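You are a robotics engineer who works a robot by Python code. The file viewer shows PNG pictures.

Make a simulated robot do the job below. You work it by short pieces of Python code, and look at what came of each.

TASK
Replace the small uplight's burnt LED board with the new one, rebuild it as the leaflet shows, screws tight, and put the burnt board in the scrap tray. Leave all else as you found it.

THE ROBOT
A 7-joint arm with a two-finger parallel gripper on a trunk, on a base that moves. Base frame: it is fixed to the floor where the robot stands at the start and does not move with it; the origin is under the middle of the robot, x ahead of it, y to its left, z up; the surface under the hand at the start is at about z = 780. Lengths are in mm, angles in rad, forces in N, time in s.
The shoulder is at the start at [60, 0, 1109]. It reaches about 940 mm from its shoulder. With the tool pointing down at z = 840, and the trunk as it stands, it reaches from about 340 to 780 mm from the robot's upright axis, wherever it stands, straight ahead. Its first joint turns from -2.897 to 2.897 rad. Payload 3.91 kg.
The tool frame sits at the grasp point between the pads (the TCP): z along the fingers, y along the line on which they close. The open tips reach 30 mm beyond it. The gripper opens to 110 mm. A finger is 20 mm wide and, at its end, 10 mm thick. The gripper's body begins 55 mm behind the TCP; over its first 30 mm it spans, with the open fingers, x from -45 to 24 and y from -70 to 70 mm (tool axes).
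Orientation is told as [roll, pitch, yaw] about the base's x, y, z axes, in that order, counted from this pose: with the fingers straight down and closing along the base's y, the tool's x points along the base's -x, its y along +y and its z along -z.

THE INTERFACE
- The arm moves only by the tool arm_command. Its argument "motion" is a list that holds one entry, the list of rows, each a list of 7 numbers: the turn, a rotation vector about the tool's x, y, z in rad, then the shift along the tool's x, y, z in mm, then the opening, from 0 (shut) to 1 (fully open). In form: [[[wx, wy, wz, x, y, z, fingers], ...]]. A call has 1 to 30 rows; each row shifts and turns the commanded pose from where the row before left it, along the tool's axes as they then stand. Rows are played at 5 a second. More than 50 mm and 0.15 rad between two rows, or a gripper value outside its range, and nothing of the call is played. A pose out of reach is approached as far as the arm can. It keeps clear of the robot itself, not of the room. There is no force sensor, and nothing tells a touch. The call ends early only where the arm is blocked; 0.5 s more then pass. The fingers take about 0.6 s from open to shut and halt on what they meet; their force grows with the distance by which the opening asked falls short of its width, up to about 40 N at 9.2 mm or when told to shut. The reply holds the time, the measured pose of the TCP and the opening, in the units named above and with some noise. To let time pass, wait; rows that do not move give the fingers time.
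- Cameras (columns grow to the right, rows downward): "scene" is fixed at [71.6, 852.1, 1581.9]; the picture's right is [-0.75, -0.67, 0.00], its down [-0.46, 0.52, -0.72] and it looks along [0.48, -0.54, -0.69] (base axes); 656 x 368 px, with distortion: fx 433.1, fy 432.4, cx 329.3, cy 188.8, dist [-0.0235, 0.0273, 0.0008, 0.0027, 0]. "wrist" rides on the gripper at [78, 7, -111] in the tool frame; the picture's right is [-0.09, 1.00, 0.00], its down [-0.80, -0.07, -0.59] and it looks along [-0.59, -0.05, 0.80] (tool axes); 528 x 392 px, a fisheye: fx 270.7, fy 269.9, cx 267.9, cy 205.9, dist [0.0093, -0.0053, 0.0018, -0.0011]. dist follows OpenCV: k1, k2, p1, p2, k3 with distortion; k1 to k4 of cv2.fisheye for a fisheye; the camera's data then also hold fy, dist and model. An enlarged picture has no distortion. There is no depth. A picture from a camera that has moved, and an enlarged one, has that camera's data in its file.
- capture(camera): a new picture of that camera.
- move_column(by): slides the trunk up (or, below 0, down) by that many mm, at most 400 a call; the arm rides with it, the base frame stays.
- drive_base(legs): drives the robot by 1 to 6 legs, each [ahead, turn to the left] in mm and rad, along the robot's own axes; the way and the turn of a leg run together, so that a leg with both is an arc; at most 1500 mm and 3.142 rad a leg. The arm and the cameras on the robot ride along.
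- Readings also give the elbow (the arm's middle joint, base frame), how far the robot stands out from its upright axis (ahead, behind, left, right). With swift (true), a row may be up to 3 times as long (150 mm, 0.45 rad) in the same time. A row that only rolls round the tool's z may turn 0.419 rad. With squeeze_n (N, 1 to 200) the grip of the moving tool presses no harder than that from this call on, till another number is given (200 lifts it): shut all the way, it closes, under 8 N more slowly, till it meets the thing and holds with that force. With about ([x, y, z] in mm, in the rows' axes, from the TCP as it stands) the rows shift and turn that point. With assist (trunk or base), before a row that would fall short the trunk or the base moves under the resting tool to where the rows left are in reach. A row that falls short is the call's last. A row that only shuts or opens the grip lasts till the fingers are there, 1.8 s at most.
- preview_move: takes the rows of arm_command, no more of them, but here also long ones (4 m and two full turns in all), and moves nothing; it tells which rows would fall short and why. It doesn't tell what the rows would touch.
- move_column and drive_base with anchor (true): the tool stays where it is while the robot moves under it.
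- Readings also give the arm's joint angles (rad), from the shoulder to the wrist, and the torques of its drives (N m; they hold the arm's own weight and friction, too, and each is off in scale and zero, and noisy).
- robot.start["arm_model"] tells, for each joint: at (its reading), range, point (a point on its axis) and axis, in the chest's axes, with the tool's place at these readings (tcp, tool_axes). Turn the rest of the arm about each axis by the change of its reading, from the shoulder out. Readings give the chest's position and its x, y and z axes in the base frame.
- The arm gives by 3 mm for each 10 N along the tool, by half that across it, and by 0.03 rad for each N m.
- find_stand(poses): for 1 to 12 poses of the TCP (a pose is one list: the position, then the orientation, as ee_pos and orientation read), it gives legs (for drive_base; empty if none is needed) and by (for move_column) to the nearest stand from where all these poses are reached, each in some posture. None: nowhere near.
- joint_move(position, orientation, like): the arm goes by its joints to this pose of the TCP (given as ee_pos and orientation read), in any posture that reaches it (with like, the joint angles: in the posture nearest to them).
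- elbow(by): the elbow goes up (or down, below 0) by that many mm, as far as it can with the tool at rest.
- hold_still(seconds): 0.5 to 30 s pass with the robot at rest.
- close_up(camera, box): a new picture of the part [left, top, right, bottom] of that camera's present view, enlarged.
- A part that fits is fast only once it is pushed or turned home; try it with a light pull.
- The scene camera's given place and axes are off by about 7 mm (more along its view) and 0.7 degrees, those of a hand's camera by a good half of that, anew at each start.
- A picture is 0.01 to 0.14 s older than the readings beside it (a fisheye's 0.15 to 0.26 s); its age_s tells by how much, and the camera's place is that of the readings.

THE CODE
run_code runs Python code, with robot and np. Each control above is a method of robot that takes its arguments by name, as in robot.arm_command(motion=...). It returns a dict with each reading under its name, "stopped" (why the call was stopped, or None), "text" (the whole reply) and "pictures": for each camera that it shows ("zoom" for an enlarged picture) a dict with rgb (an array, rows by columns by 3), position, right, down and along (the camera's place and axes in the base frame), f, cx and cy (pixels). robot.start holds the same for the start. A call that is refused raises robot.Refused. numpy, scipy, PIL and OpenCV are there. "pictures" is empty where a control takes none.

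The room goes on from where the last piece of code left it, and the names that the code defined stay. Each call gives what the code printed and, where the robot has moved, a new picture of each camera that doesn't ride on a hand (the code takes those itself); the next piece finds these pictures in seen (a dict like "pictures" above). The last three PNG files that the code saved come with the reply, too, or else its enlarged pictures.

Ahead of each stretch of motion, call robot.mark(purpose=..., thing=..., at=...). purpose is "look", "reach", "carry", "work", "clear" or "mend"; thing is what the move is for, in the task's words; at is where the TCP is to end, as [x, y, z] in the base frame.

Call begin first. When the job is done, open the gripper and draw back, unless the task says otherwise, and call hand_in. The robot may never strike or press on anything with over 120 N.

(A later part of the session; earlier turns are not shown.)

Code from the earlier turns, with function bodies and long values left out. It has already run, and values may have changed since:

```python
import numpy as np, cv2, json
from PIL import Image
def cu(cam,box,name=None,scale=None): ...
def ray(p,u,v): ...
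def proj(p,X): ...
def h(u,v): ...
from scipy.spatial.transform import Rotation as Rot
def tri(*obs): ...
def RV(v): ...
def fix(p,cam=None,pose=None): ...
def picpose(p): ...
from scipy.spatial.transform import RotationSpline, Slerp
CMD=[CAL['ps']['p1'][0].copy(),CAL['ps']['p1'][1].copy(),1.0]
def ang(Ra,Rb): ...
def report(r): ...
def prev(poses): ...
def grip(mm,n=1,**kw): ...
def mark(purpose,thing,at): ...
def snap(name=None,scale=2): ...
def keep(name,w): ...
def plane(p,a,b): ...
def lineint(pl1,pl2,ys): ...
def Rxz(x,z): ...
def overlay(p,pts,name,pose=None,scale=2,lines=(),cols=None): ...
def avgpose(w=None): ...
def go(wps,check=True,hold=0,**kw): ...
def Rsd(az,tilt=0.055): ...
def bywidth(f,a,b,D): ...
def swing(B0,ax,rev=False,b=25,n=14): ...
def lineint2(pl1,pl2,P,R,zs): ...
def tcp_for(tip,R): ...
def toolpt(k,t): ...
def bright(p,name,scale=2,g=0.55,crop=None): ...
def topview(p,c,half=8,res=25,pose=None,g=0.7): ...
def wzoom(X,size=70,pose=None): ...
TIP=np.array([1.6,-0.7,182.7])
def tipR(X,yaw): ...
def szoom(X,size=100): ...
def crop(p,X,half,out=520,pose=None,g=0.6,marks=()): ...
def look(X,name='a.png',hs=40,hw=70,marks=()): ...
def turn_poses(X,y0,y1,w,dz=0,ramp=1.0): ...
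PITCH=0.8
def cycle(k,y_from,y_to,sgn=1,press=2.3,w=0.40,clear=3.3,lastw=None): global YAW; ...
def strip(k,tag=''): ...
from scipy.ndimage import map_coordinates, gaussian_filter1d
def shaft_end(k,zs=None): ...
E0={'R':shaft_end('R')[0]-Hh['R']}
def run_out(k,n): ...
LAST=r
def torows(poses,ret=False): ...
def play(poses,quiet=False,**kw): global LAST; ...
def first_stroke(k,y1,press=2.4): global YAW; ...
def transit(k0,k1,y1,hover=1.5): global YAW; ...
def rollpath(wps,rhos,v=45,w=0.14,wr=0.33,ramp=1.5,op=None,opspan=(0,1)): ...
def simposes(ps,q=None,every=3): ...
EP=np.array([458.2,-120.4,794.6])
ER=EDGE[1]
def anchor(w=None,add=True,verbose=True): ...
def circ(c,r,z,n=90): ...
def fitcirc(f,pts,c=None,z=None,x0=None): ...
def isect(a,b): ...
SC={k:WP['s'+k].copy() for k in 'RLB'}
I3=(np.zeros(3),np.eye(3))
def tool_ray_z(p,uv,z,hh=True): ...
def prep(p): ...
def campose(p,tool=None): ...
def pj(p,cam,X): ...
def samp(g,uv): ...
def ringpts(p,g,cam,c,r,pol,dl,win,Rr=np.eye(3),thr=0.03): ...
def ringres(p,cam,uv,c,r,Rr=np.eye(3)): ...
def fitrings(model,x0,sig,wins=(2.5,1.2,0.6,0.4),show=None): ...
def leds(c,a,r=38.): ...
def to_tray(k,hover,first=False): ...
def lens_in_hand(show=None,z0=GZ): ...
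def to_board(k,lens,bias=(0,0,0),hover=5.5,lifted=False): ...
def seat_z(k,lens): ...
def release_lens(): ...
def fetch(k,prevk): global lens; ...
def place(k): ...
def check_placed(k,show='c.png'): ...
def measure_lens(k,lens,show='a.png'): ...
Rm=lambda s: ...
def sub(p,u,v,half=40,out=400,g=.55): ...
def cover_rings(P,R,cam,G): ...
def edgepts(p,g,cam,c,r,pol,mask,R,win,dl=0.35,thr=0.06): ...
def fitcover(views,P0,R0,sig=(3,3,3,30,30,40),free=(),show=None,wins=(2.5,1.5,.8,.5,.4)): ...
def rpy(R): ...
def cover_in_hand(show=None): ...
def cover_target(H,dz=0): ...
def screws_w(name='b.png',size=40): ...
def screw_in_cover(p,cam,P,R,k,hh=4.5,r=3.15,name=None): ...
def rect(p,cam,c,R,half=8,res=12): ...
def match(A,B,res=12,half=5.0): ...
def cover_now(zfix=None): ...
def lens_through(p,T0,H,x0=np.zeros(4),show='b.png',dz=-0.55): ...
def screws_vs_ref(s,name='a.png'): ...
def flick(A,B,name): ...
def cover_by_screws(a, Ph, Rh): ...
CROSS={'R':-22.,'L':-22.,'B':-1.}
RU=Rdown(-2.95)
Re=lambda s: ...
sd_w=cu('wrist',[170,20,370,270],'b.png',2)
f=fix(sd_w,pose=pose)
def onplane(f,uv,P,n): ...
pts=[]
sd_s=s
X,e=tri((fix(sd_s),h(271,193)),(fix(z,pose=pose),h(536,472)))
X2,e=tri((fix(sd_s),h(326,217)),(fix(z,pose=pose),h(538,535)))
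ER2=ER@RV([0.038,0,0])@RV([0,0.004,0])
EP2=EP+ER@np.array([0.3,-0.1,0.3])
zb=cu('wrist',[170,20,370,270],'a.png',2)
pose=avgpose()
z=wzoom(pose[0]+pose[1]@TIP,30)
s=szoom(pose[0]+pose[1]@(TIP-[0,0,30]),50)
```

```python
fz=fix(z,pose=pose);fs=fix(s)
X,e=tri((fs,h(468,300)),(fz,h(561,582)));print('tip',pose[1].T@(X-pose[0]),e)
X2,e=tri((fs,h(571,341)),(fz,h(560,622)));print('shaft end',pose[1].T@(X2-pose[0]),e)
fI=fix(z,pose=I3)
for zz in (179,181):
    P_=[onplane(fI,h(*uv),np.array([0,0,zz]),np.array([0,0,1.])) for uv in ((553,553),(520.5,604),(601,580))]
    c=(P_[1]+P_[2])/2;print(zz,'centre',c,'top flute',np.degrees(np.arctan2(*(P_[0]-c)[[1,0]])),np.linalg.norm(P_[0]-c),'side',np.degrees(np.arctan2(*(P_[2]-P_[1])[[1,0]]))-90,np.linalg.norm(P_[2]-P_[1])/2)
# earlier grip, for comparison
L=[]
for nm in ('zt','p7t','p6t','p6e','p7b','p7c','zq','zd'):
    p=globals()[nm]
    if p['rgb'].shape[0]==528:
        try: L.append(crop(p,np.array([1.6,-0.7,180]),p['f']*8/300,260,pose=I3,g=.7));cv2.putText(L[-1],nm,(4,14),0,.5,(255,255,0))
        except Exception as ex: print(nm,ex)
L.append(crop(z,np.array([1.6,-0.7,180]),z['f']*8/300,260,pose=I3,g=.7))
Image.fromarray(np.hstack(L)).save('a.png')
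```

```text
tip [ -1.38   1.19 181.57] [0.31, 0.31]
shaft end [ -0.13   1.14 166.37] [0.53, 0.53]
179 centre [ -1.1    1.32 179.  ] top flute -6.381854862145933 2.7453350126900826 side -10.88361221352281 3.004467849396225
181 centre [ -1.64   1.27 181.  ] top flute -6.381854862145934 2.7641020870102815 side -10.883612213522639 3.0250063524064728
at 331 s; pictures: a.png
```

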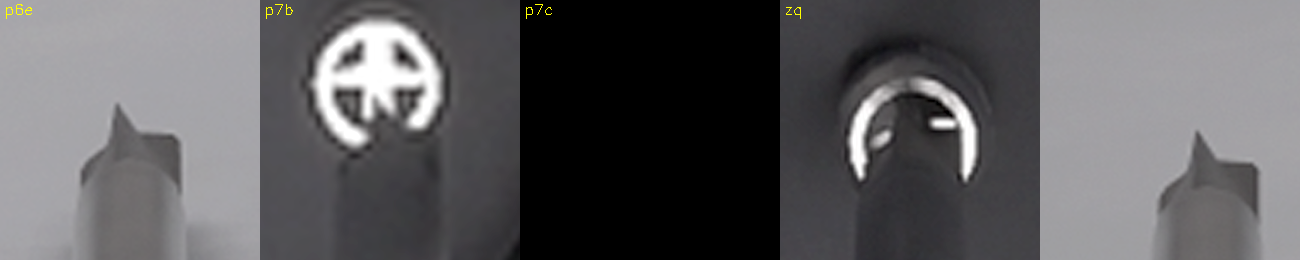

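```python
TIP=np.array([-0.2,1.4,182.2]);BIAS=np.array([0.5,-0.5,-0.4]);FL=10.5
Hh={'R':4.0,'L':4.0,'B':4.0}
def yaw_for(k,near):
    y=np.radians(CROSS[k]-FL);return y+np.pi/2*np.round((near-y)/(np.pi/2))
y0=yaw_for('R',2.5);print(y0)
Pend,Rend=tipR(SC['R']+[0,0,4+12],y0);rho1=-(y0+2.95)
c0=CMD[0].copy();slE=Slerp([0,1],Rot.from_matrix([CMD[1],RU]));Re=lambda s:slE(s).as_matrix()
wps=[(c0,CMD[1]),(np.array([480,-75,950.]),Re(.2)),(np.array([540,100,1120.]),Re(.68)),(np.array([602,285,1178.]),Re(.98)),(Pend,RU)]
ps=rollpath(wps,[0,-0.75,-2.9,-5.0,rho1],wr=0.36)
print(len(ps),ang(ps[-1][1],Rend));simposes(ps,every=2);print(prev(ps))
```

```text
2.574360646691636
20 1.4291909242150016e-16
0 [1.78 1.34 0.24 1.52 1.48 1.27 0.23] e0.000 tcp [ 460. -117.  827.] tip [ 641. -133.  811.] elbow [ 193.   38. 1161.]
2 [ 1.75  1.06  0.23  1.76  1.49  1.13 -0.09] e0.000 tcp [471. -96. 902.] tip [ 648. -107.  859.] elbow [ 207.   66. 1263.]
4 [ 1.67  0.76  0.22  1.95  1.43  0.96 -0.5 ] e0.000 tcp [486. -59. 977.] tip [651. -66. 899.] elbow [ 234.  127. 1361.]
6 [ 1.57  0.48  0.21  2.06  1.27  0.81 -0.85] e0.000 tcp [ 503.  -11. 1036.] tip [648. -13. 925.] elbow [ 257.  206. 1428.]
8 [ 1.46  0.27  0.23  2.12  0.99  0.72 -1.09] e0.000 tcp [ 521.   42. 1083.] tip [640.  43. 945.] elbow [ 267.  282. 1466.]
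10 [ 1.33  0.12  0.27  2.12  0.61  0.72 -1.24] e0.000 tcp [ 538.   95. 1117.] tip [627.  98. 958.] elbow [ 268.  339. 1482.]
12 [ 1.24  0.03  0.36  2.1   0.36  0.8  -1.51] e0.000 tcp [ 558.  150. 1143.] tip [622. 153. 973.] elbow [ 265.  375. 1488.]
14 [ 1.14 -0.    0.45  2.04  0.17  0.93 -1.85] e0.000 tcp [ 578.  207. 1165.] tip [617. 210. 987.] elbow [ 264.  394. 1489.]
16 [ 1.03  0.02  0.55  1.97  0.03  1.08 -2.23] e0.000 tcp [ 597.  265. 1177.] tip [610. 266. 995.] elbow [ 272.  394. 1489.]
18 [ 0.94  0.06  0.65  1.99 -0.04  1.1  -2.65] e0.000 tcp [ 610.  321. 1158.] tip [610. 320. 975.] elbow [ 286.  388. 1487.]
19 [ 0.93  0.08  0.68  2.01 -0.06  1.08 -2.73] e0.000 tcp [ 612.  333. 1148.] tip [611. 332. 965.] elbow [ 290.  385. 1486.]
every row is in reach
at 331 s; pictures: scene
```

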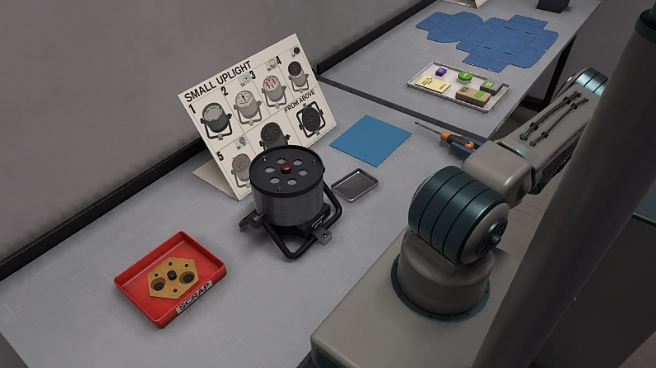

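```python
Pend,Rend=tipR(SC['R']+[0,0,4+20],y0)
wps[-1]=(Pend,RU);ps=rollpath(wps,[0,-0.75,-2.9,-5.0,rho1],wr=0.36)
mark('carry','screwdriver',tipR(SC['R']+[0,0,-1],y0)[0])
play(ps,swift=True,quiet=True);YAW=y0
go([tipR(SC['R']+[0,0,4+4],y0)],v=8,ramp=0.5,hold=2)
w=snap();anchor(w)
zs,zw=look(SC['R']+[0,0,6],marks=[SC['R']+[0,0,4]]);P,R=avgpose();print('tip by readings',P+R@TIP-SC['R']);print(shaft_end('R',zs))
```

```text
t 336.8 ee [ 610.7  332.7 1140.1] dP [-1.05  0.01  0.56] dR(mrad) [ 4.45 -0.46  0.64] open 32.5 q [ 0.85  0.08  0.6   2.02 -0.05  1.05 -2.73] tau [-0.42 -9.83  0.38 -7.36 -0.01  0.05  0.03] elbow [ 294.2  385.9 1486.5] trunk [-554.0, 56.0] 
anchor [-0.07  0.04  0.05  0.16 -0.07  0.08] | residual now [-0.78  0.52  0.55] [ 3.6  -0.25  1.04]
tip by readings [-1.26  1.71  9.01]
(np.float64(22.099999999999945), np.float64(35.92116302815186))
at 337 s; pictures: scene, a.png
```

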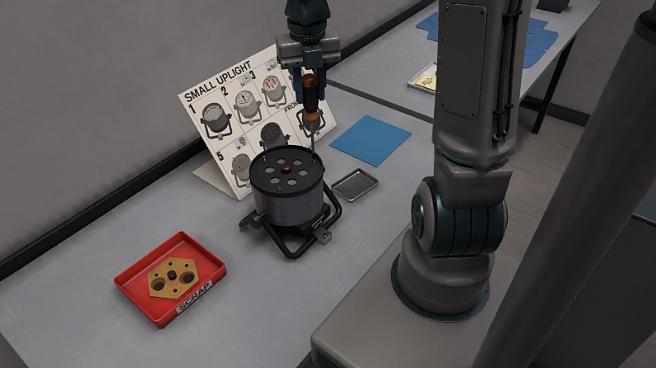

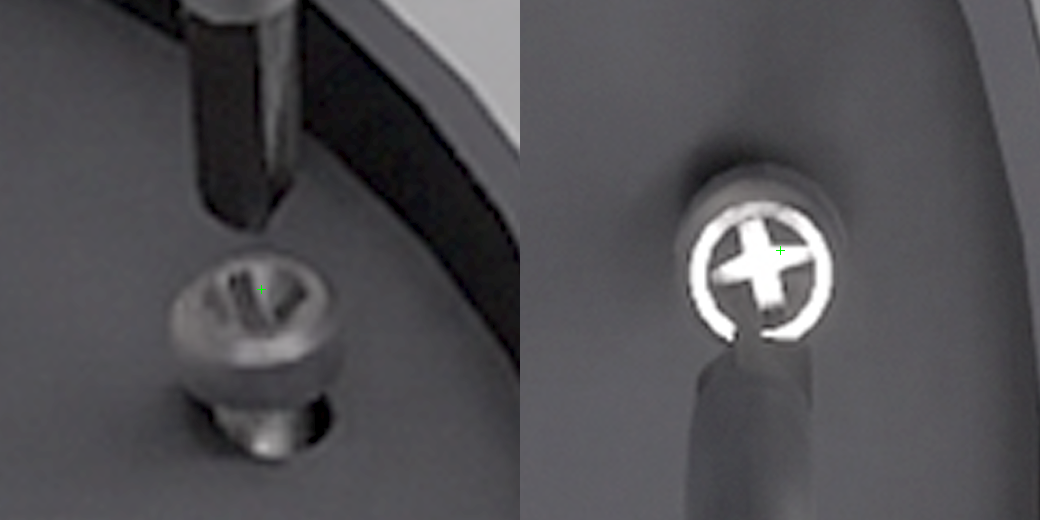

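```python
TIPW=np.array([-1.3,1.3,182.2])   # the tip as the wrist camera sees it
def shaft_scene(k,zs,tipguess):
    """lateral place of the shaft and height of its end, in the plane through the screw facing the scene camera"""
    f=fix(zs);g=zs['rgb'].astype(float).mean(2);rt=np.cross(SC[k]-f['position'],[0,0,1]);rt/=np.linalg.norm(rt)
    lat=(tipguess-SC[k])@rt;zz=np.arange(6,34,0.05);pr=0
    for a in np.linspace(-1,1,7):
        uv=proj(f,SC[k]+rt*(a+lat)+np.outer(zz,[0,0,1]));pr=pr+map_coordinates(g,[uv[:,1],uv[:,0]],order=3)
    d=gaussian_filter1d(pr/7,6,order=1);d[np.abs(zz-15-(tipguess-SC[k])[2])>5]=0;return zz[d.argmax()],f['position']
def hover_off(k,show='a.png',E=None):
    w=snap();P,R=avgpose(w);head=SC[k]+[0,0,Hh[k]];zw=wzoom(head,40,(P,R));zs=szoom(SC[k])
    cam=campose(zw,(P,R))
    def model(x): return [(zw,cam,head+[x[0],x[1],0],3.22,1,0.6)]
    x,inl=fitrings(model,[0,0],[3,3],wins=(2.4,1.2,.6,.4))
    seen_=head+[x[0],x[1],0];d=(seen_-cam[0])/(seen_-cam[0])[2]
    tip0=P+R@TIPW-np.r_[x,0]      # tip, if the height reading is right
    e,sp=shaft_scene(k,zs,tip0);los=(SC[k]-sp)[:2];tn=(sp[2]-SC[k][2]-15)/np.linalg.norm(los);los/=np.linalg.norm(los)
    app=lambda t:(t-SC[k])[2]+tn*((t-SC[k])[:2]@los)
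    s_=(e-(E or E0[k])-5-app(tip0))/(app(tip0+d)-app(tip0));tip=tip0+d*s_
    cmdtip=CMD[0]+CMD[1]@TIP
    Image.fromarray(np.hstack([crop(zs,head+[0,0,2],40),crop(zw,seen_,zw['f']*12/300,pose=(P,R),marks=[seen_,P+R@TIPW])])).save(show)
    print(k,'ring',x,inl,'shaft end %.2f'%e,'| by z reading',tip0-head,'| TIP-HEAD',tip-head,'| true-cmd',tip-cmdtip);return tip-head,tip-cmdtip
o,b=hover_off('R')
```

```text
R ring [-0.57  1.12] [66] shaft end 22.05 | by z reading [-1.57  1.27  5.01] | TIP-HEAD [-1.62  1.31  4.79] | true-cmd [-1.09  0.77  0.33]
at 337 s; pictures: a.png
```

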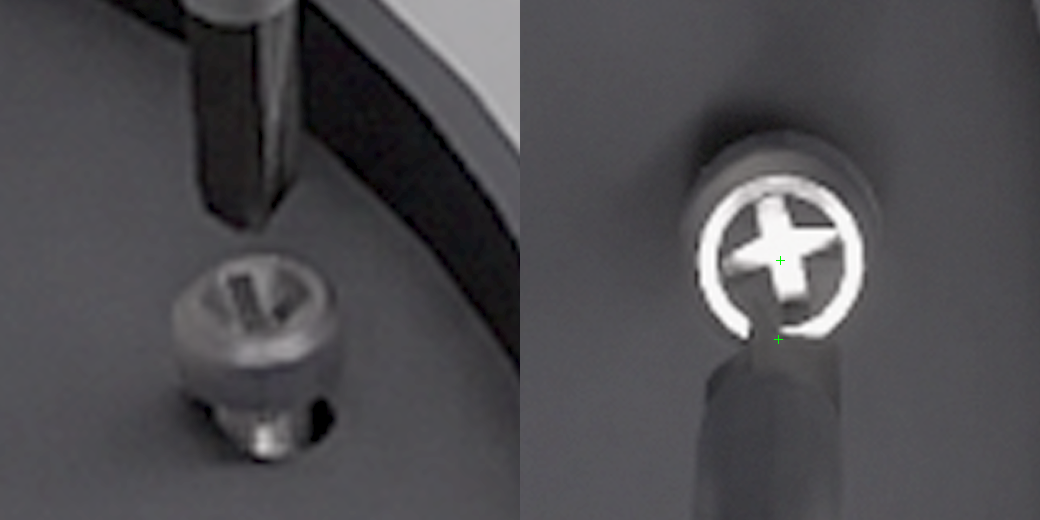

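```python
z_edge=z
zn=wzoom(SC['R']+[0,0,8],30,avgpose())
c=np.array([-1.3,1.3,179.7]);mk_=[c,c+[0,3,0],c-[0,3,0],c+[2.75,0,0]]
Image.fromarray(np.hstack([crop(p,c,p['f']*6/300,520,pose=I3,g=.5,marks=mk_) for p in (z_edge,zn)])).save('a.png')
zb2=cu('wrist',[170,20,370,270]);flick(zb,zb2,'b.png')
```

```text
at 337 s; pictures: a.png, b.png
```

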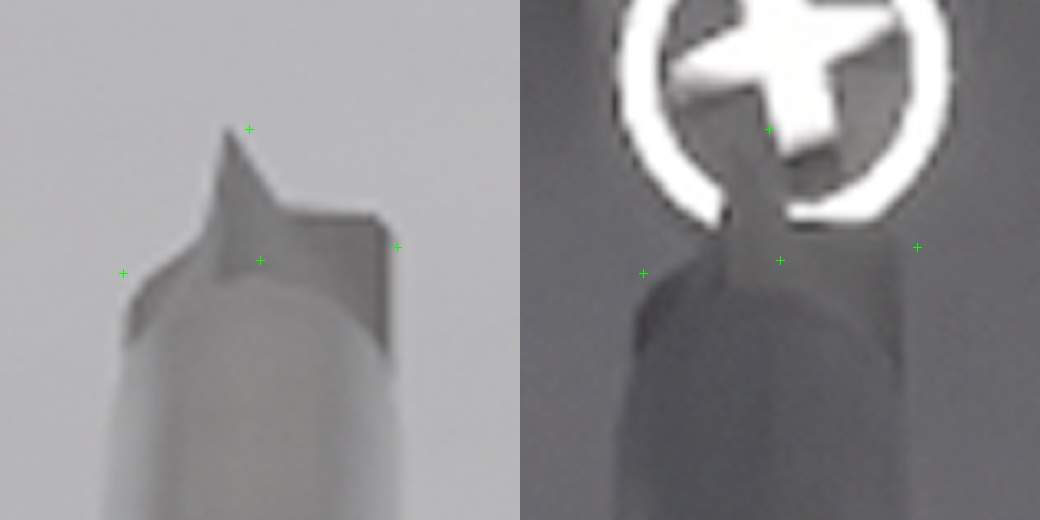

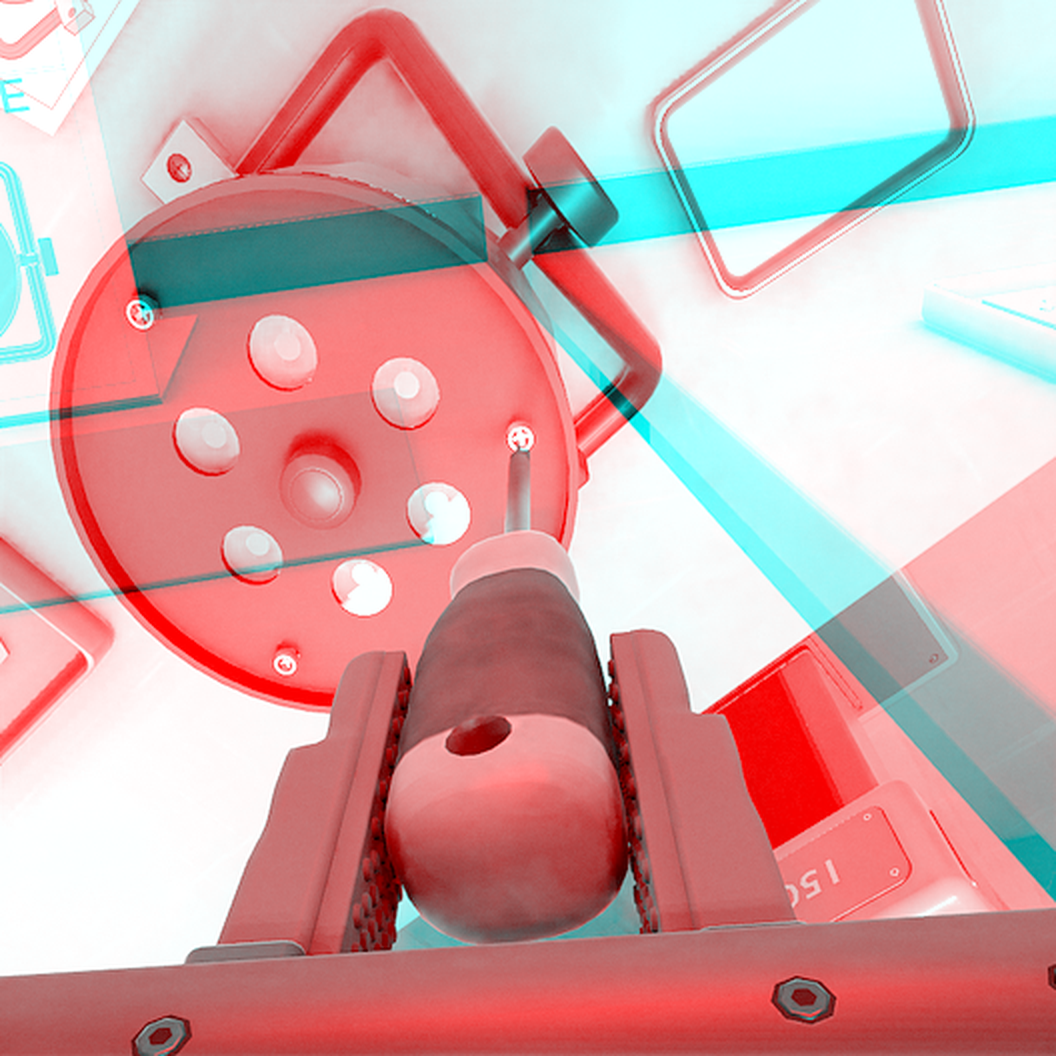

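```python
TIPW=np.array([-1.5,1.1,182.2])
o,b=hover_off('R')
tip_true=SC['R']+[0,0,4]+o;TIP=np.array([-0.9,1.25,182.2]);BIAS=tip_true-(CMD[0]+CMD[1]@TIP);print('BIAS',BIAS)
mark('work','right screw',tipR(SC['R']+[0,0,-1],YAW)[0])
X=SC['R']+[0,0,4]
ps=[(*tipR(X+[-0.5,0.45,3.0],YAW),0),(*tipR(X+[-0.1,0.1,1.6],YAW),0),(*tipR(X+[-0.1,0.1,0.4],YAW),0)]
play(ps+[ps[-1]]*2)
o,b=hover_off('R')
```

```text
R ring [-0.57  1.12] [65] shaft end 22.00 | by z reading [-1.63  1.54  5.01] | TIP-HEAD [-1.65  1.56  4.9 ] | true-cmd [-1.12  1.02  0.44]
BIAS [-0.61  0.52  0.44]
t 337.9 ee [ 612.8  332.6 1135. ] dP [-0.48  1.33 -0.1 ] dR(mrad) [ 4.45 -0.46  0.64] open 32.5 q [ 0.85  0.09  0.6   2.02 -0.06  1.04 -2.73] tau [ -0.42 -10.43   0.44  -6.93   0.05  -0.01   0.06] elbow [ 294.1  382.1 1486.8] trunk [-554.0, 56.0] 
R ring [-0.32  0.66] [50] shaft end 19.10 | by z reading [0.36 0.84 0.74] | TIP-HEAD [0.3  0.89 0.48] | true-cmd [-0.21  1.31  0.52]
at 338 s; pictures: scene, a.png
```

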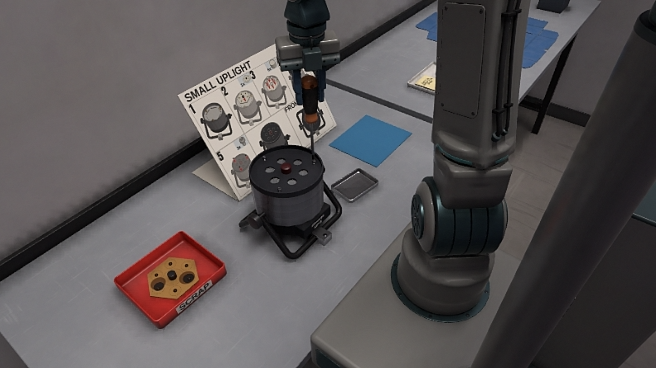

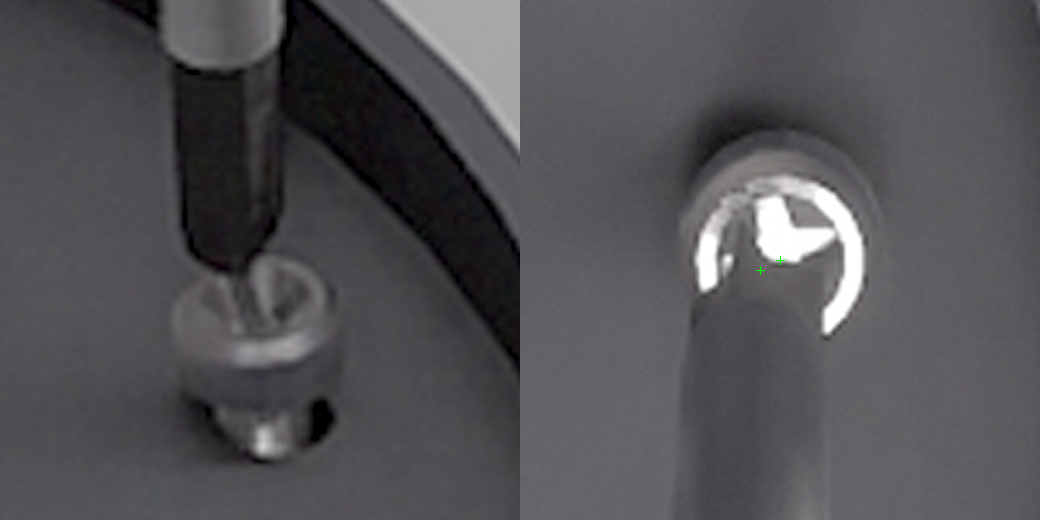

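```python
BIAS=np.array([-0.35,1.15,0.5])
ps=[(*tipR(X+[0,0,z_],YAW),0) for z_ in (-0.3,-1.5,-3.2,-5,-6.2,-7.0)]
r=play(ps+[ps[-1]]*2)
SH=[];strip('R');print(shaft_end('R'),E0['R']+4)
zs,zw=look(SC['R']+[0,0,4],'b.png')
```

```text
t 339.6 ee [ 612.7  331.8 1130.5] dP [-0.41  1.26  2.86] dR(mrad) [2.76 0.61 0.64] open 32.5 q [ 0.85  0.1   0.59  2.03 -0.06  1.03 -2.72] tau [-0.46 -8.27  0.23 -5.23 -0.07 -0.25  0.12] elbow [ 298.6  380.8 1481.1] trunk [-554.0, 56.0] 
(np.float64(14.29999999999997), np.float64(41.73896968357941)) 13.94490704182104
at 340 s; pictures: scene, a.png, b.png
```

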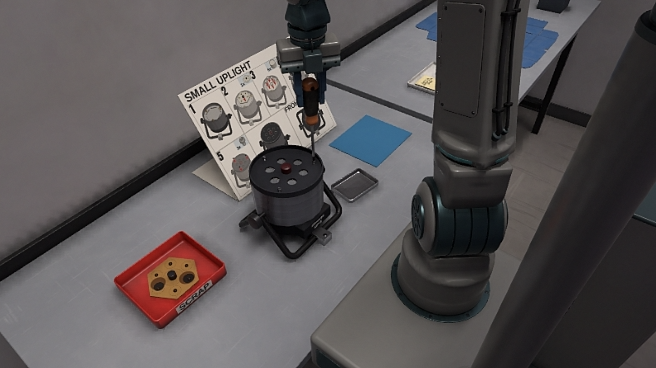

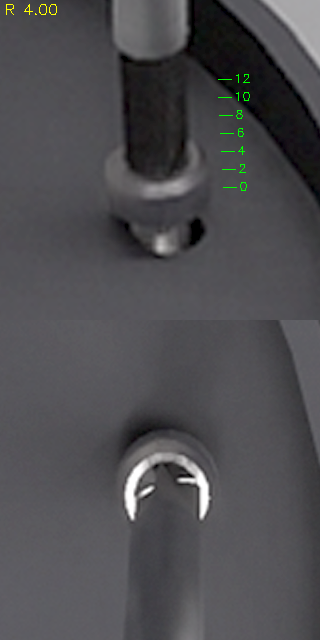

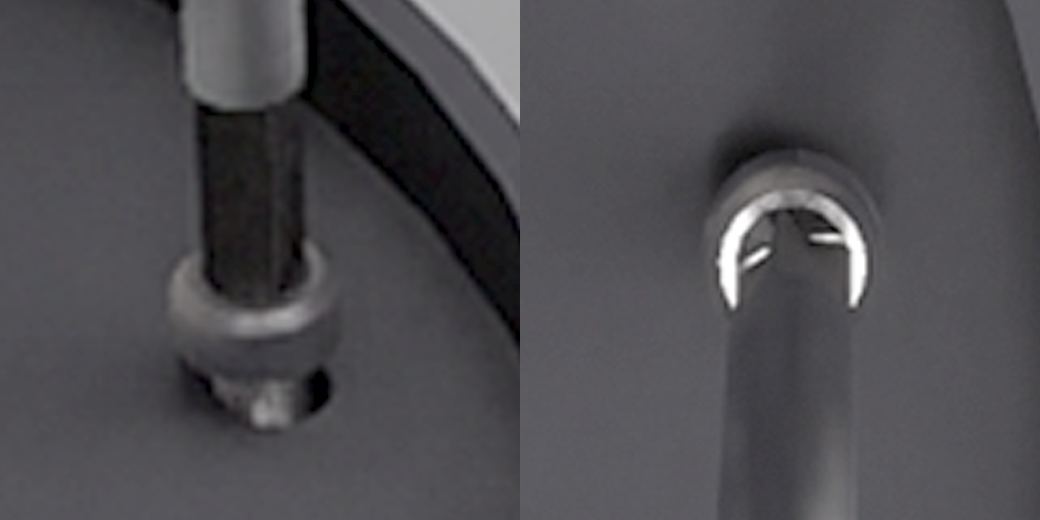

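```python
STK=1.5*np.pi+0.04
def stroke(k,y_to,w=0.40,press=2.3,ramp=0.6,hold=1,dzf=1.0):
    global YAW
    dn=SC[k]+[0,0,Hh[k]-5-press];dz=(y_to-YAW)/2/np.pi*PITCH*dzf
    st=turn_poses(dn,YAW,y_to,w,dz=dz,ramp=ramp);r=play(st+[st[-1]]*hold,quiet=True);YAW=y_to;Hh[k]+=dz;return r
def status(k,r,tag=''):
    e,c=shaft_end(k);P,R=avgpose();ye=Rot.from_matrix(R@CMD[1].T).as_rotvec()
    print(k,tag,'expected %.2f measured %.2f (edge %.0f)'%(Hh[k],e-E0[k],c),'dz %.1f'%(P[2]-CMD[0][2]),'rot err',(ye*1000).round(),'tau',np.round(r['joint torques'],2),'open',r['opening'] if 'opening' in r else '', 't',r['clock']);strip(k,'%.2f'%(e-E0[k]));return e-E0[k]
print([k for k in LAST.keys()])
YH=YAW;r=stroke('R',YH-STK,w=0.33,ramp=1.2);m=status('R',r)
```

```text
['stopped', 'text', 'clock', 'ee_pos', 'orientation', 'opening', 'joint angles', 'joint torques', 'elbow', "joints allow a turn about the tool's z of", 'trunk travel left (down, up)', 'robot x, y, heading', 'stands out', 'chest position', 'chest axes', 'pictures']
R  expected 3.39 measured 3.31 (edge 41) dz 2.7 rot err [ 4. -1.  4.] tau [-0.11 -8.93 -0.26 -4.39  0.09 -0.22  0.  ] open 32.5 t 343.3
at 343 s; pictures: scene, a.png
```

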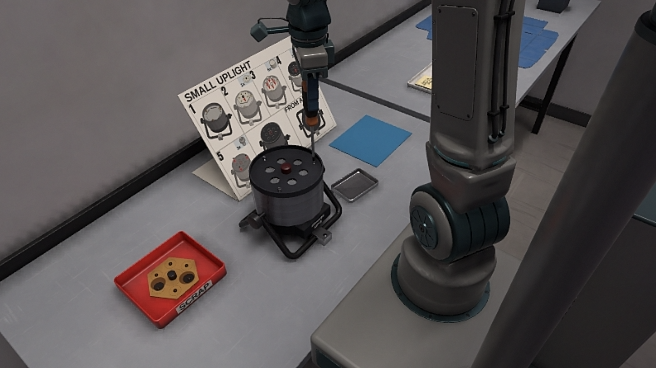

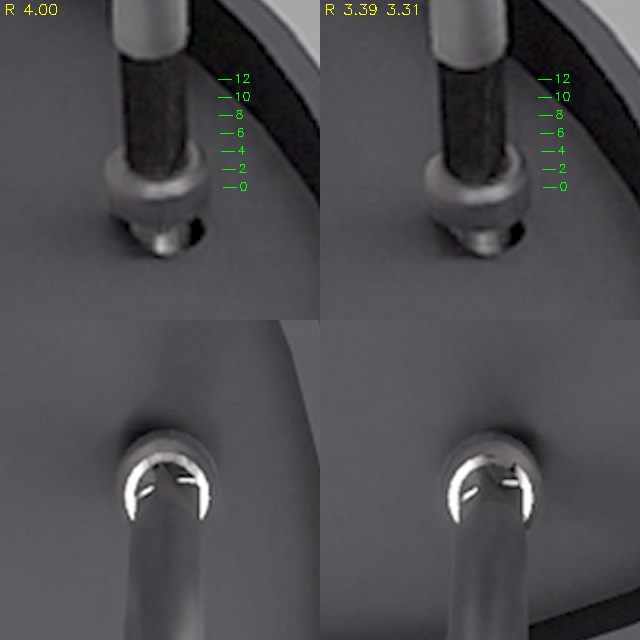

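```python
def wind_back(k,y_from,clear=3.3,hold=0):
    global YAW
    X=SC[k]+[0,0,Hh[k]];up=X+[0,0,-1.7+clear]
    ps=[(*tipR(X+[0,0,-2.5],YAW+0.02),0),(*tipR(up,YAW+0.05),0)]+turn_poses(up,YAW+0.05,y_from,0.41,ramp=0.6)
    YAW=y_from;return ps
def seat_ps(k,press=2.3):
    X=SC[k]+[0,0,Hh[k]];return [(*tipR(X+[0,0,z_],YAW),0) for z_ in (-1.5,-5,-5-press)]
Hh['R']=3.38
ps=wind_back('R',YH);play(ps+[ps[-1]]*2)
o,b=hover_off('R');print(BIAS)
```

```text
t 347.1 ee [ 611.3  331.3 1136.3] dP [-1.81  0.76  0.68] dR(mrad) [ 3.91 -1.31 -3.36] open 32.5 q [ 0.77  0.09  0.51  2.02 -0.04  1.04 -2.74] tau [ -0.41 -10.67   0.52  -6.9   -0.09   0.05   0.07] elbow [ 296.1  381.8 1484.5] trunk [-554.0, 56.0] 
R ring [-0.64  0.92] [39] shaft end 19.60 | by z reading [ 0.06 -0.75  1.46] | TIP-HEAD [-0.05 -0.66  0.93] | true-cmd [-0.4   0.49 -0.17]
[-0.35  1.15  0.5 ]
at 347 s; pictures: scene, a.png
```

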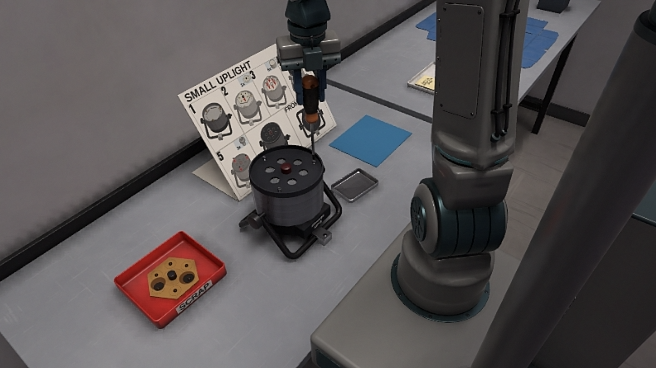

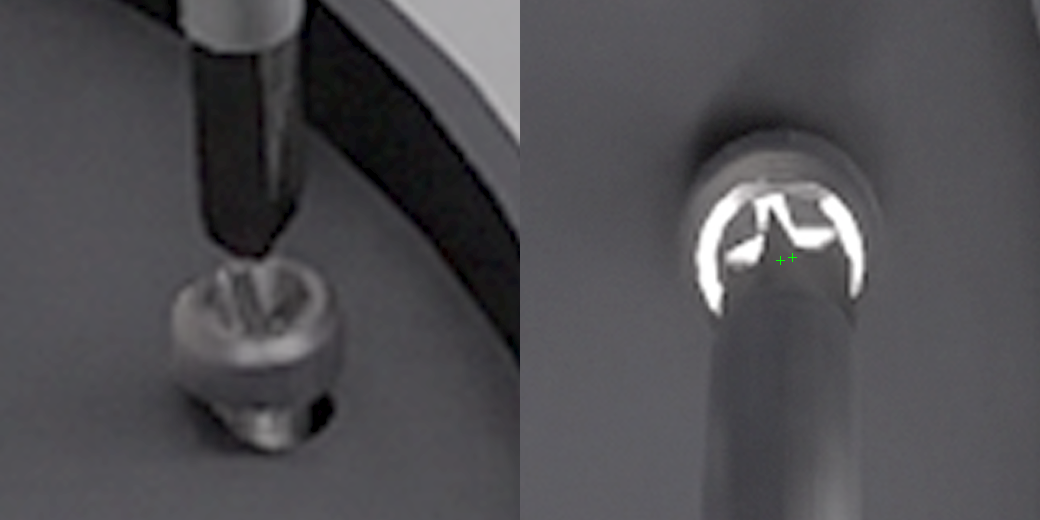

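```python
BIAS=np.array([-0.4,0.7,0.3])
def do_stroke(k,first=False):
    ps=([] if first else wind_back(k,YH))+seat_ps(k);play(ps,quiet=True)
    r=stroke(k,YH-STK);Hh[k]+=0.04/2/np.pi*PITCH;return status(k,r)
for i in range(5):
    m=do_stroke('R',first=(i==0))
    if abs(m-Hh['R'])>0.35: print('off');break
```

```text
R  expected 2.78 measured 2.56 (edge 42) dz 4.0 rot err [2. 2. 3.] tau [-0.24 -8.33 -0.07 -4.77 -0.03 -0.13  0.08] open 32.5 t 350.8
R  expected 2.18 measured 1.91 (edge 36) dz 3.7 rot err [ 2.  2. -2.] tau [-0.91 -8.84 -0.11 -4.53 -0.02 -0.19  0.11] open 32.5 t 358.2
R  expected 1.58 measured 1.36 (edge 33) dz 3.5 rot err [-3. -2. -3.] tau [ 0.29 -8.5  -0.27 -4.52  0.14 -0.23  0.08] open 32.5 t 365.2
R  expected 0.98 measured 0.86 (edge 33) dz 4.2 rot err [-3. -3. -3.] tau [-0.48 -8.88 -0.16 -4.64  0.19 -0.32  0.01] open 32.7 t 371.9
R  expected 0.38 measured 0.26 (edge 30) dz 2.7 rot err [ 2. -4.  1.] tau [ 0.07 -8.71 -0.29 -5.77  0.05  0.05  0.07] open 32.7 t 378.7
at 379 s; pictures: scene, a.png
```

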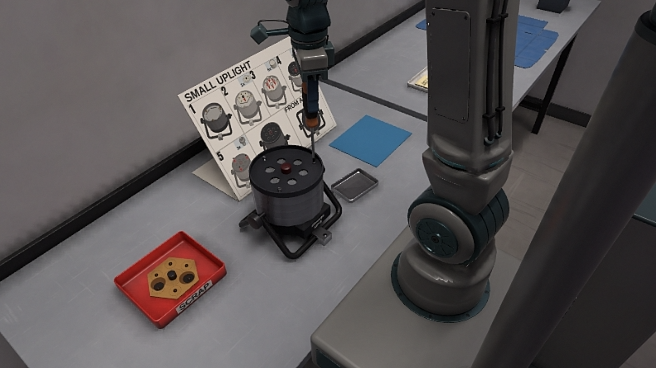

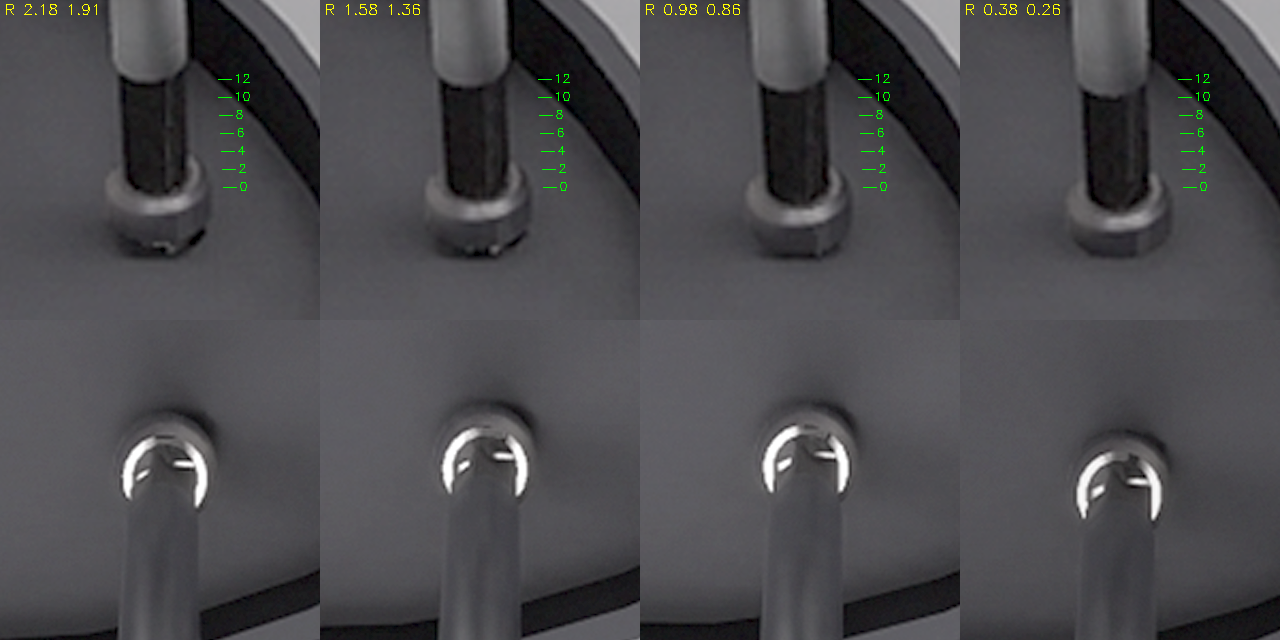

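```python
Hh['R']=0.3
ps=wind_back('R',YH);play(ps+[ps[-1]]*2)
o,b=hover_off('R');print(BIAS)
zb3=cu('wrist',[170,20,370,270]);flick(zb2,zb3,'b.png')
```

```text
t 382.4 ee [ 612.6  331.9 1133.2] dP [-0.56  0.91  0.46] dR(mrad) [ 1.92  1.14 -5.36] open 32.7 q [ 0.28  0.08 -0.01  2.03  0.    1.03 -2.78] tau [ -0.72 -11.51  -0.07  -6.63  -0.14  -0.08   0.12] elbow [ 299.9  400.2 1484.9] trunk [-554.0, 56.0] 
R ring [-1.06  1.07] [43] shaft end 16.75 | by z reading [ 0.44 -0.86  1.62] | TIP-HEAD [ 0.29 -0.74  0.92] | true-cmd [-0.11 -0.04 -0.38]
[-0.4  0.7  0.3]
at 382 s; pictures: scene, a.png, b.png
```

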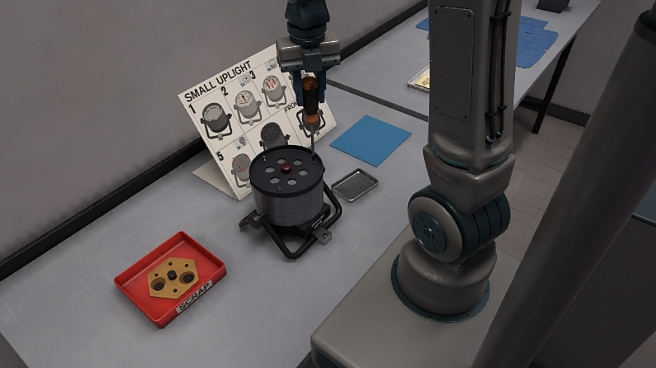

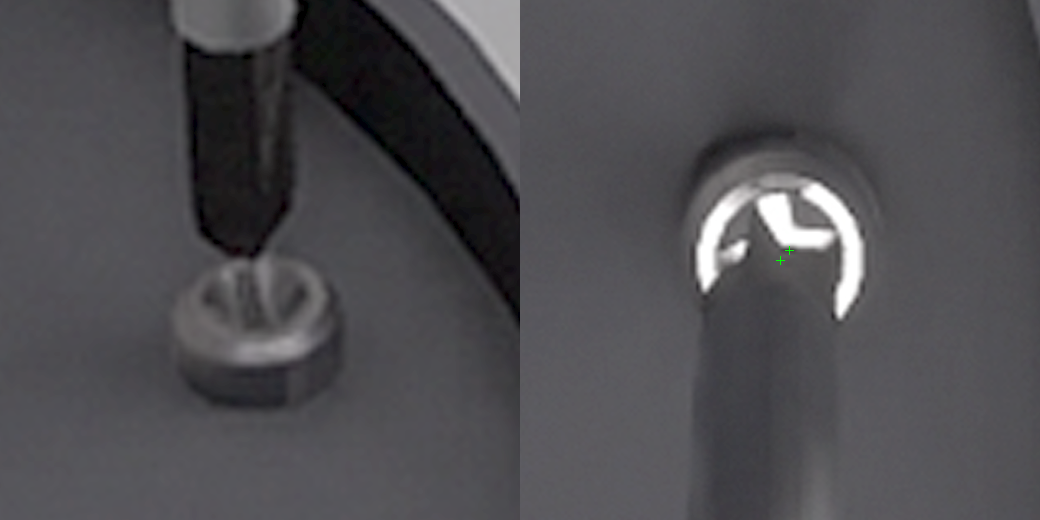

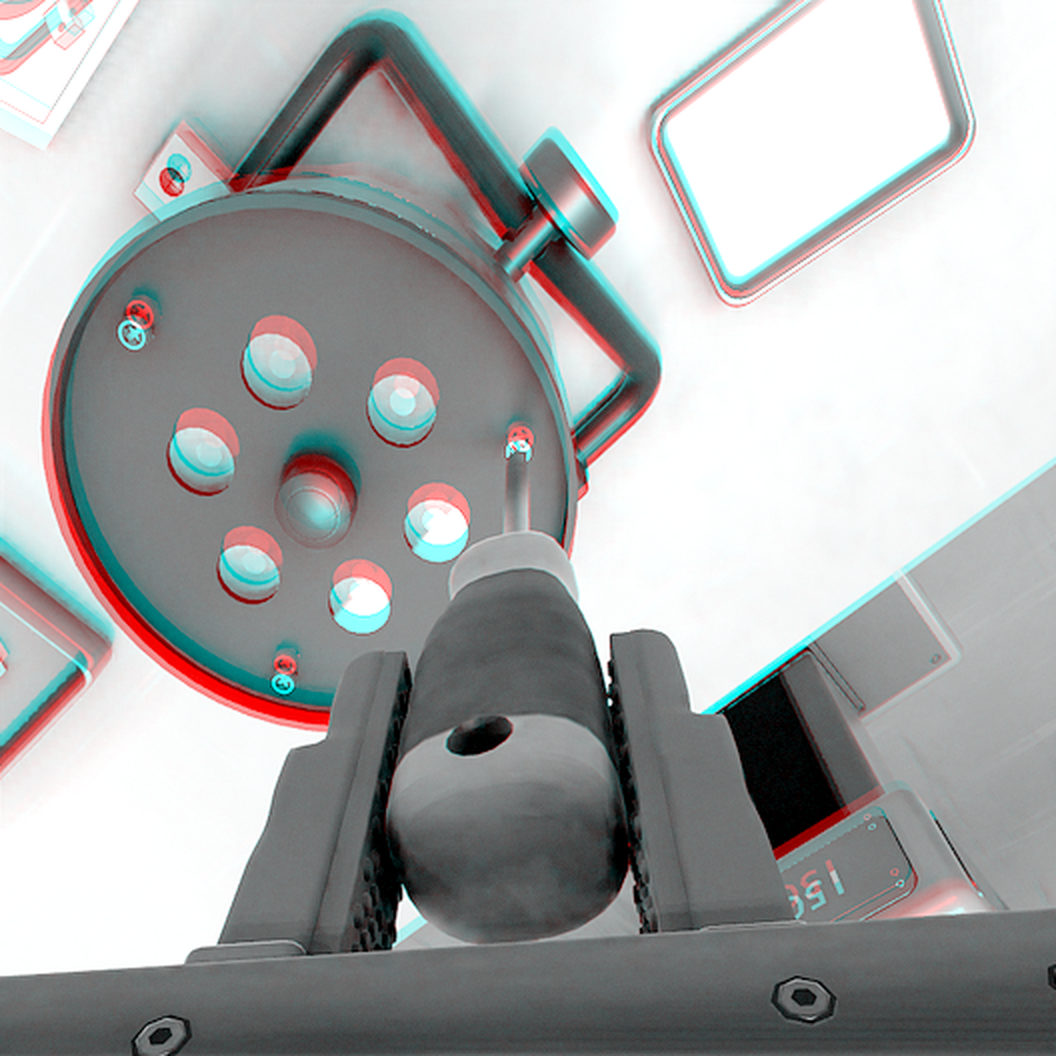

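```python
def retip(new,neww):
    global TIP,TIPW,BIAS
    BIAS=BIAS+CMD[1]@(TIP-np.array(new));TIP=np.array(new,float);TIPW=np.array(neww,float)
retip([-1.3,0.5,182.2],[-1.9,0.3,182.2]);BIAS=np.array([-0.2,0.3,0.2])
def feel(k,tag=''):
    r=LAST;P,R=avgpose();ye=Rot.from_matrix(R@CMD[1].T).as_rotvec()
    zz=wzoom(SC[k]+[0,0,Hh[k]],30,(P,R));e,c=shaft_end(k)
    print(k,tag,'turned %.0f deg'%np.degrees(YH-YAW),'tau7 %.2f'%r['joint torques'][6],'lag mrad %.0f'%(ye[2]*1000),'height %.2f'%(e-E0[k]),'open',r['opening'],'dz %.1f'%(P[2]-CMD[0][2]))
    im=crop(zz,TIPW-[0,0,5],zz['f']*8/300,260,pose=I3,g=.6);cv2.putText(im,'%.0f %.2f'%(np.degrees(YH-YAW),r['joint torques'][6]),(4,14),0,.5,(255,255,0));FH.append(im)
    Image.fromarray(np.hstack(FH[-6:])).save('a.png');return r['joint torques'][6],ye[2]
FH=[]
play(seat_ps('R',2.6),quiet=True)
stroke('R',YH-1.2,w=0.3,press=2.6,hold=1);t7,lag=feel('R')
for i in range(8):
    if t7>0.22: break
    stroke('R',YAW-0.25,w=0.13,press=2.8,ramp=0,hold=1);t7,lag=feel('R')
```

```text
R  turned 69 deg tau7 0.11 lag mrad -3 height 0.41 open 32.7 dz 4.0
R  turned 83 deg tau7 0.00 lag mrad -3 height 0.36 open 32.7 dz 4.6
R  turned 97 deg tau7 0.04 lag mrad -2 height 0.26 open 32.7 dz 3.7
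R  turned 112 deg tau7 0.01 lag mrad -1 height 0.11 open 32.7 dz 3.4
R  turned 126 deg tau7 0.13 lag mrad -2 height 0.06 open 32.7 dz 4.0
R  turned 140 deg tau7 0.02 lag mrad -2 height 0.01 open 32.7 dz 2.9
R  turned 155 deg tau7 0.03 lag mrad -1 height -0.04 open 32.7 dz 4.0
R  turned 169 deg tau7 0.02 lag mrad 1 height -0.09 open 32.7 dz 3.8
R  turned 183 deg tau7 0.12 lag mrad 1 height -0.14 open 32.7 dz 4.3
at 391 s; pictures: scene, a.png
```

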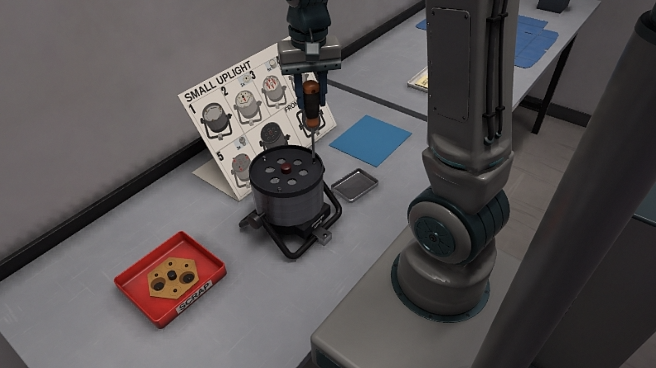

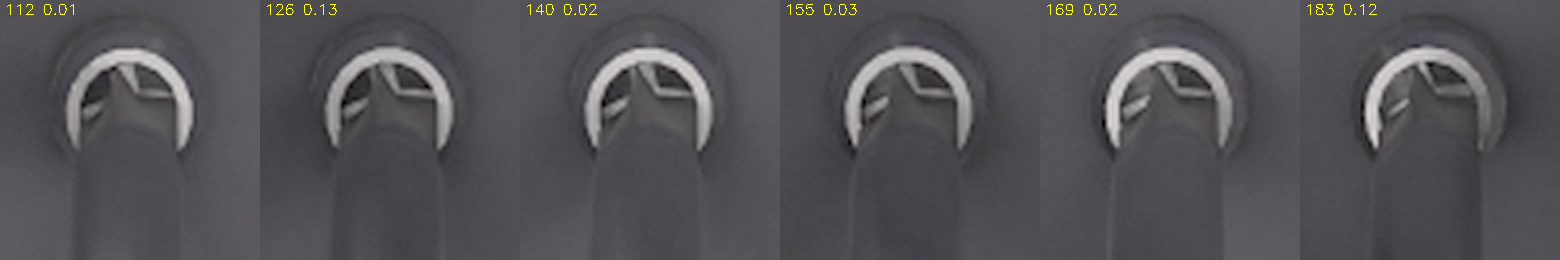

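```python
hb=cu('wrist',[170,20,370,270])
stroke('R',YAW-0.15,w=0.08,press=3.2,ramp=0,hold=1,dzf=0);t7,lag=feel('R')
hb2=cu('wrist',[170,20,370,270]);flick(zb3,hb2,'b.png');print(LAST['joint torques'])
```

```text
R  turned 192 deg tau7 0.10 lag mrad -1 height -0.24 open 32.7 dz 4.0
[-0.8, -7.51, -0.38, -3.93, 0.08, -0.17, 0.1]
at 392 s; pictures: scene, a.png, b.png
```

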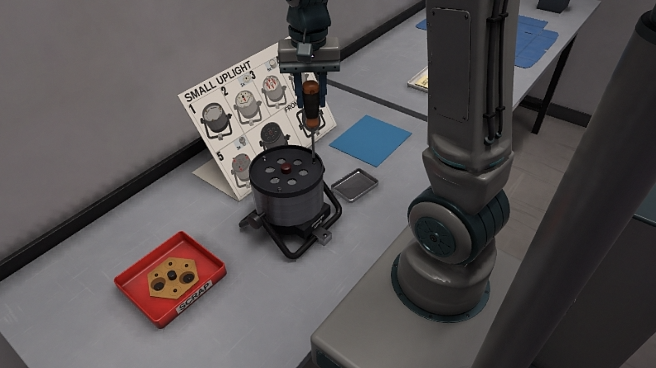

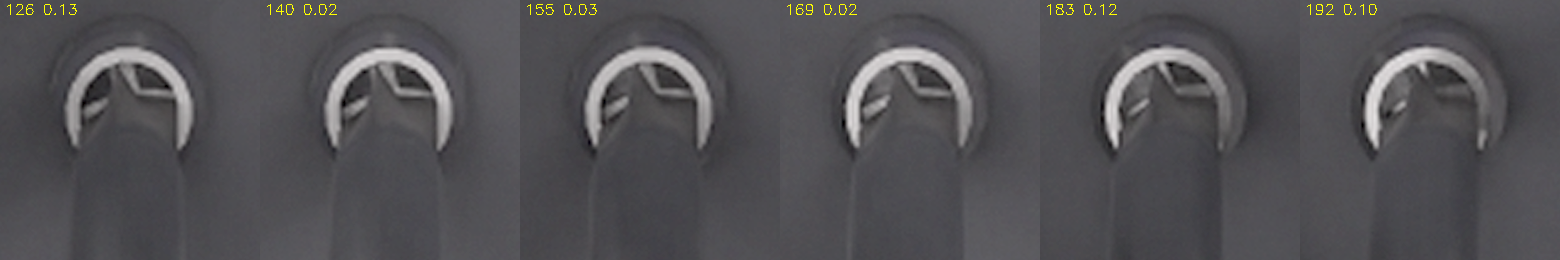

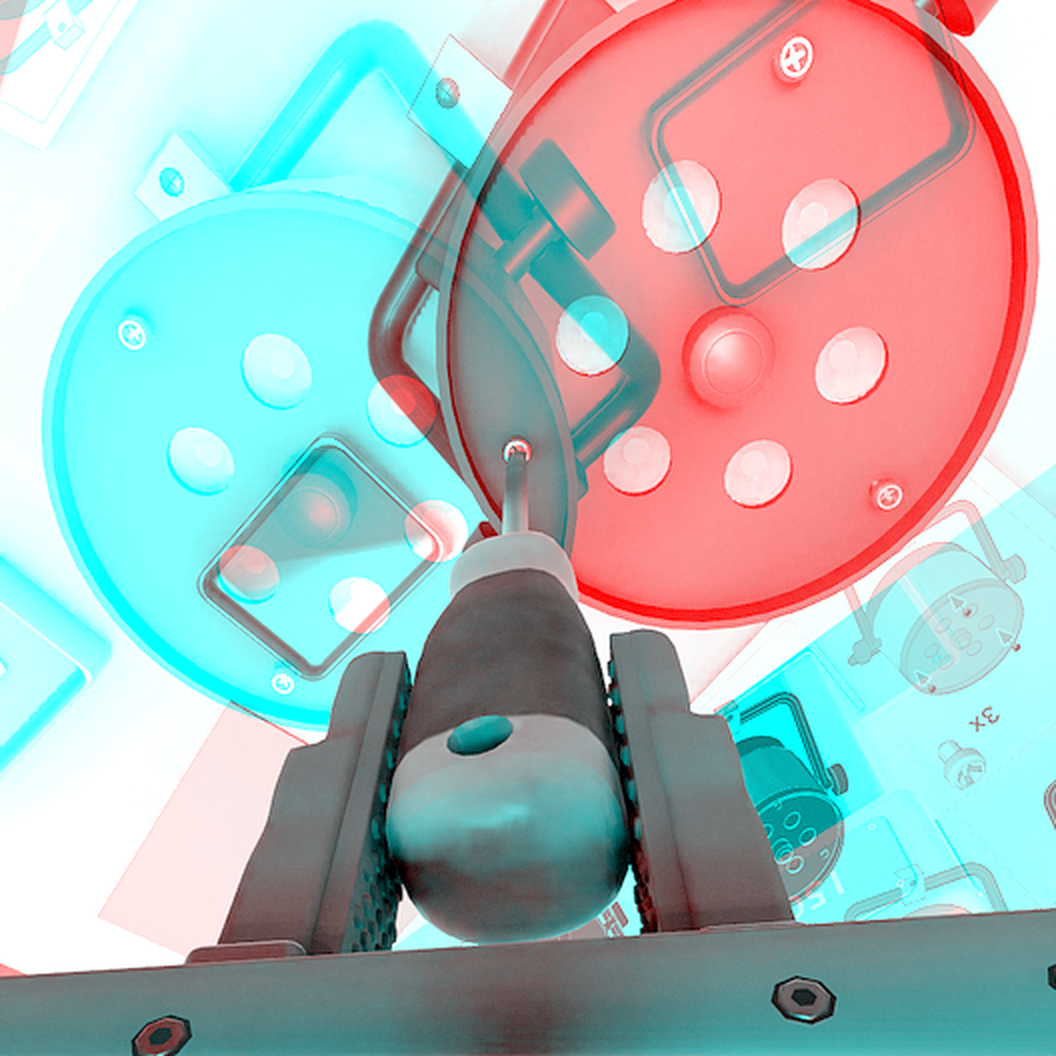

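```python
for i in range(6):
    stroke('R',YAW-0.2,w=0.11,press=3.0,ramp=0,hold=1);t7,lag=feel('R')
    if t7>0.2 or lag>0.008: break
hb2=cu('wrist',[170,20,370,270]);flick(zb3,hb2,'b.png')
```

```text
R  turned 203 deg tau7 0.22 lag mrad 6 height -0.19 open 32.7 dz 4.5
at 392 s; pictures: scene, a.png, b.png
```

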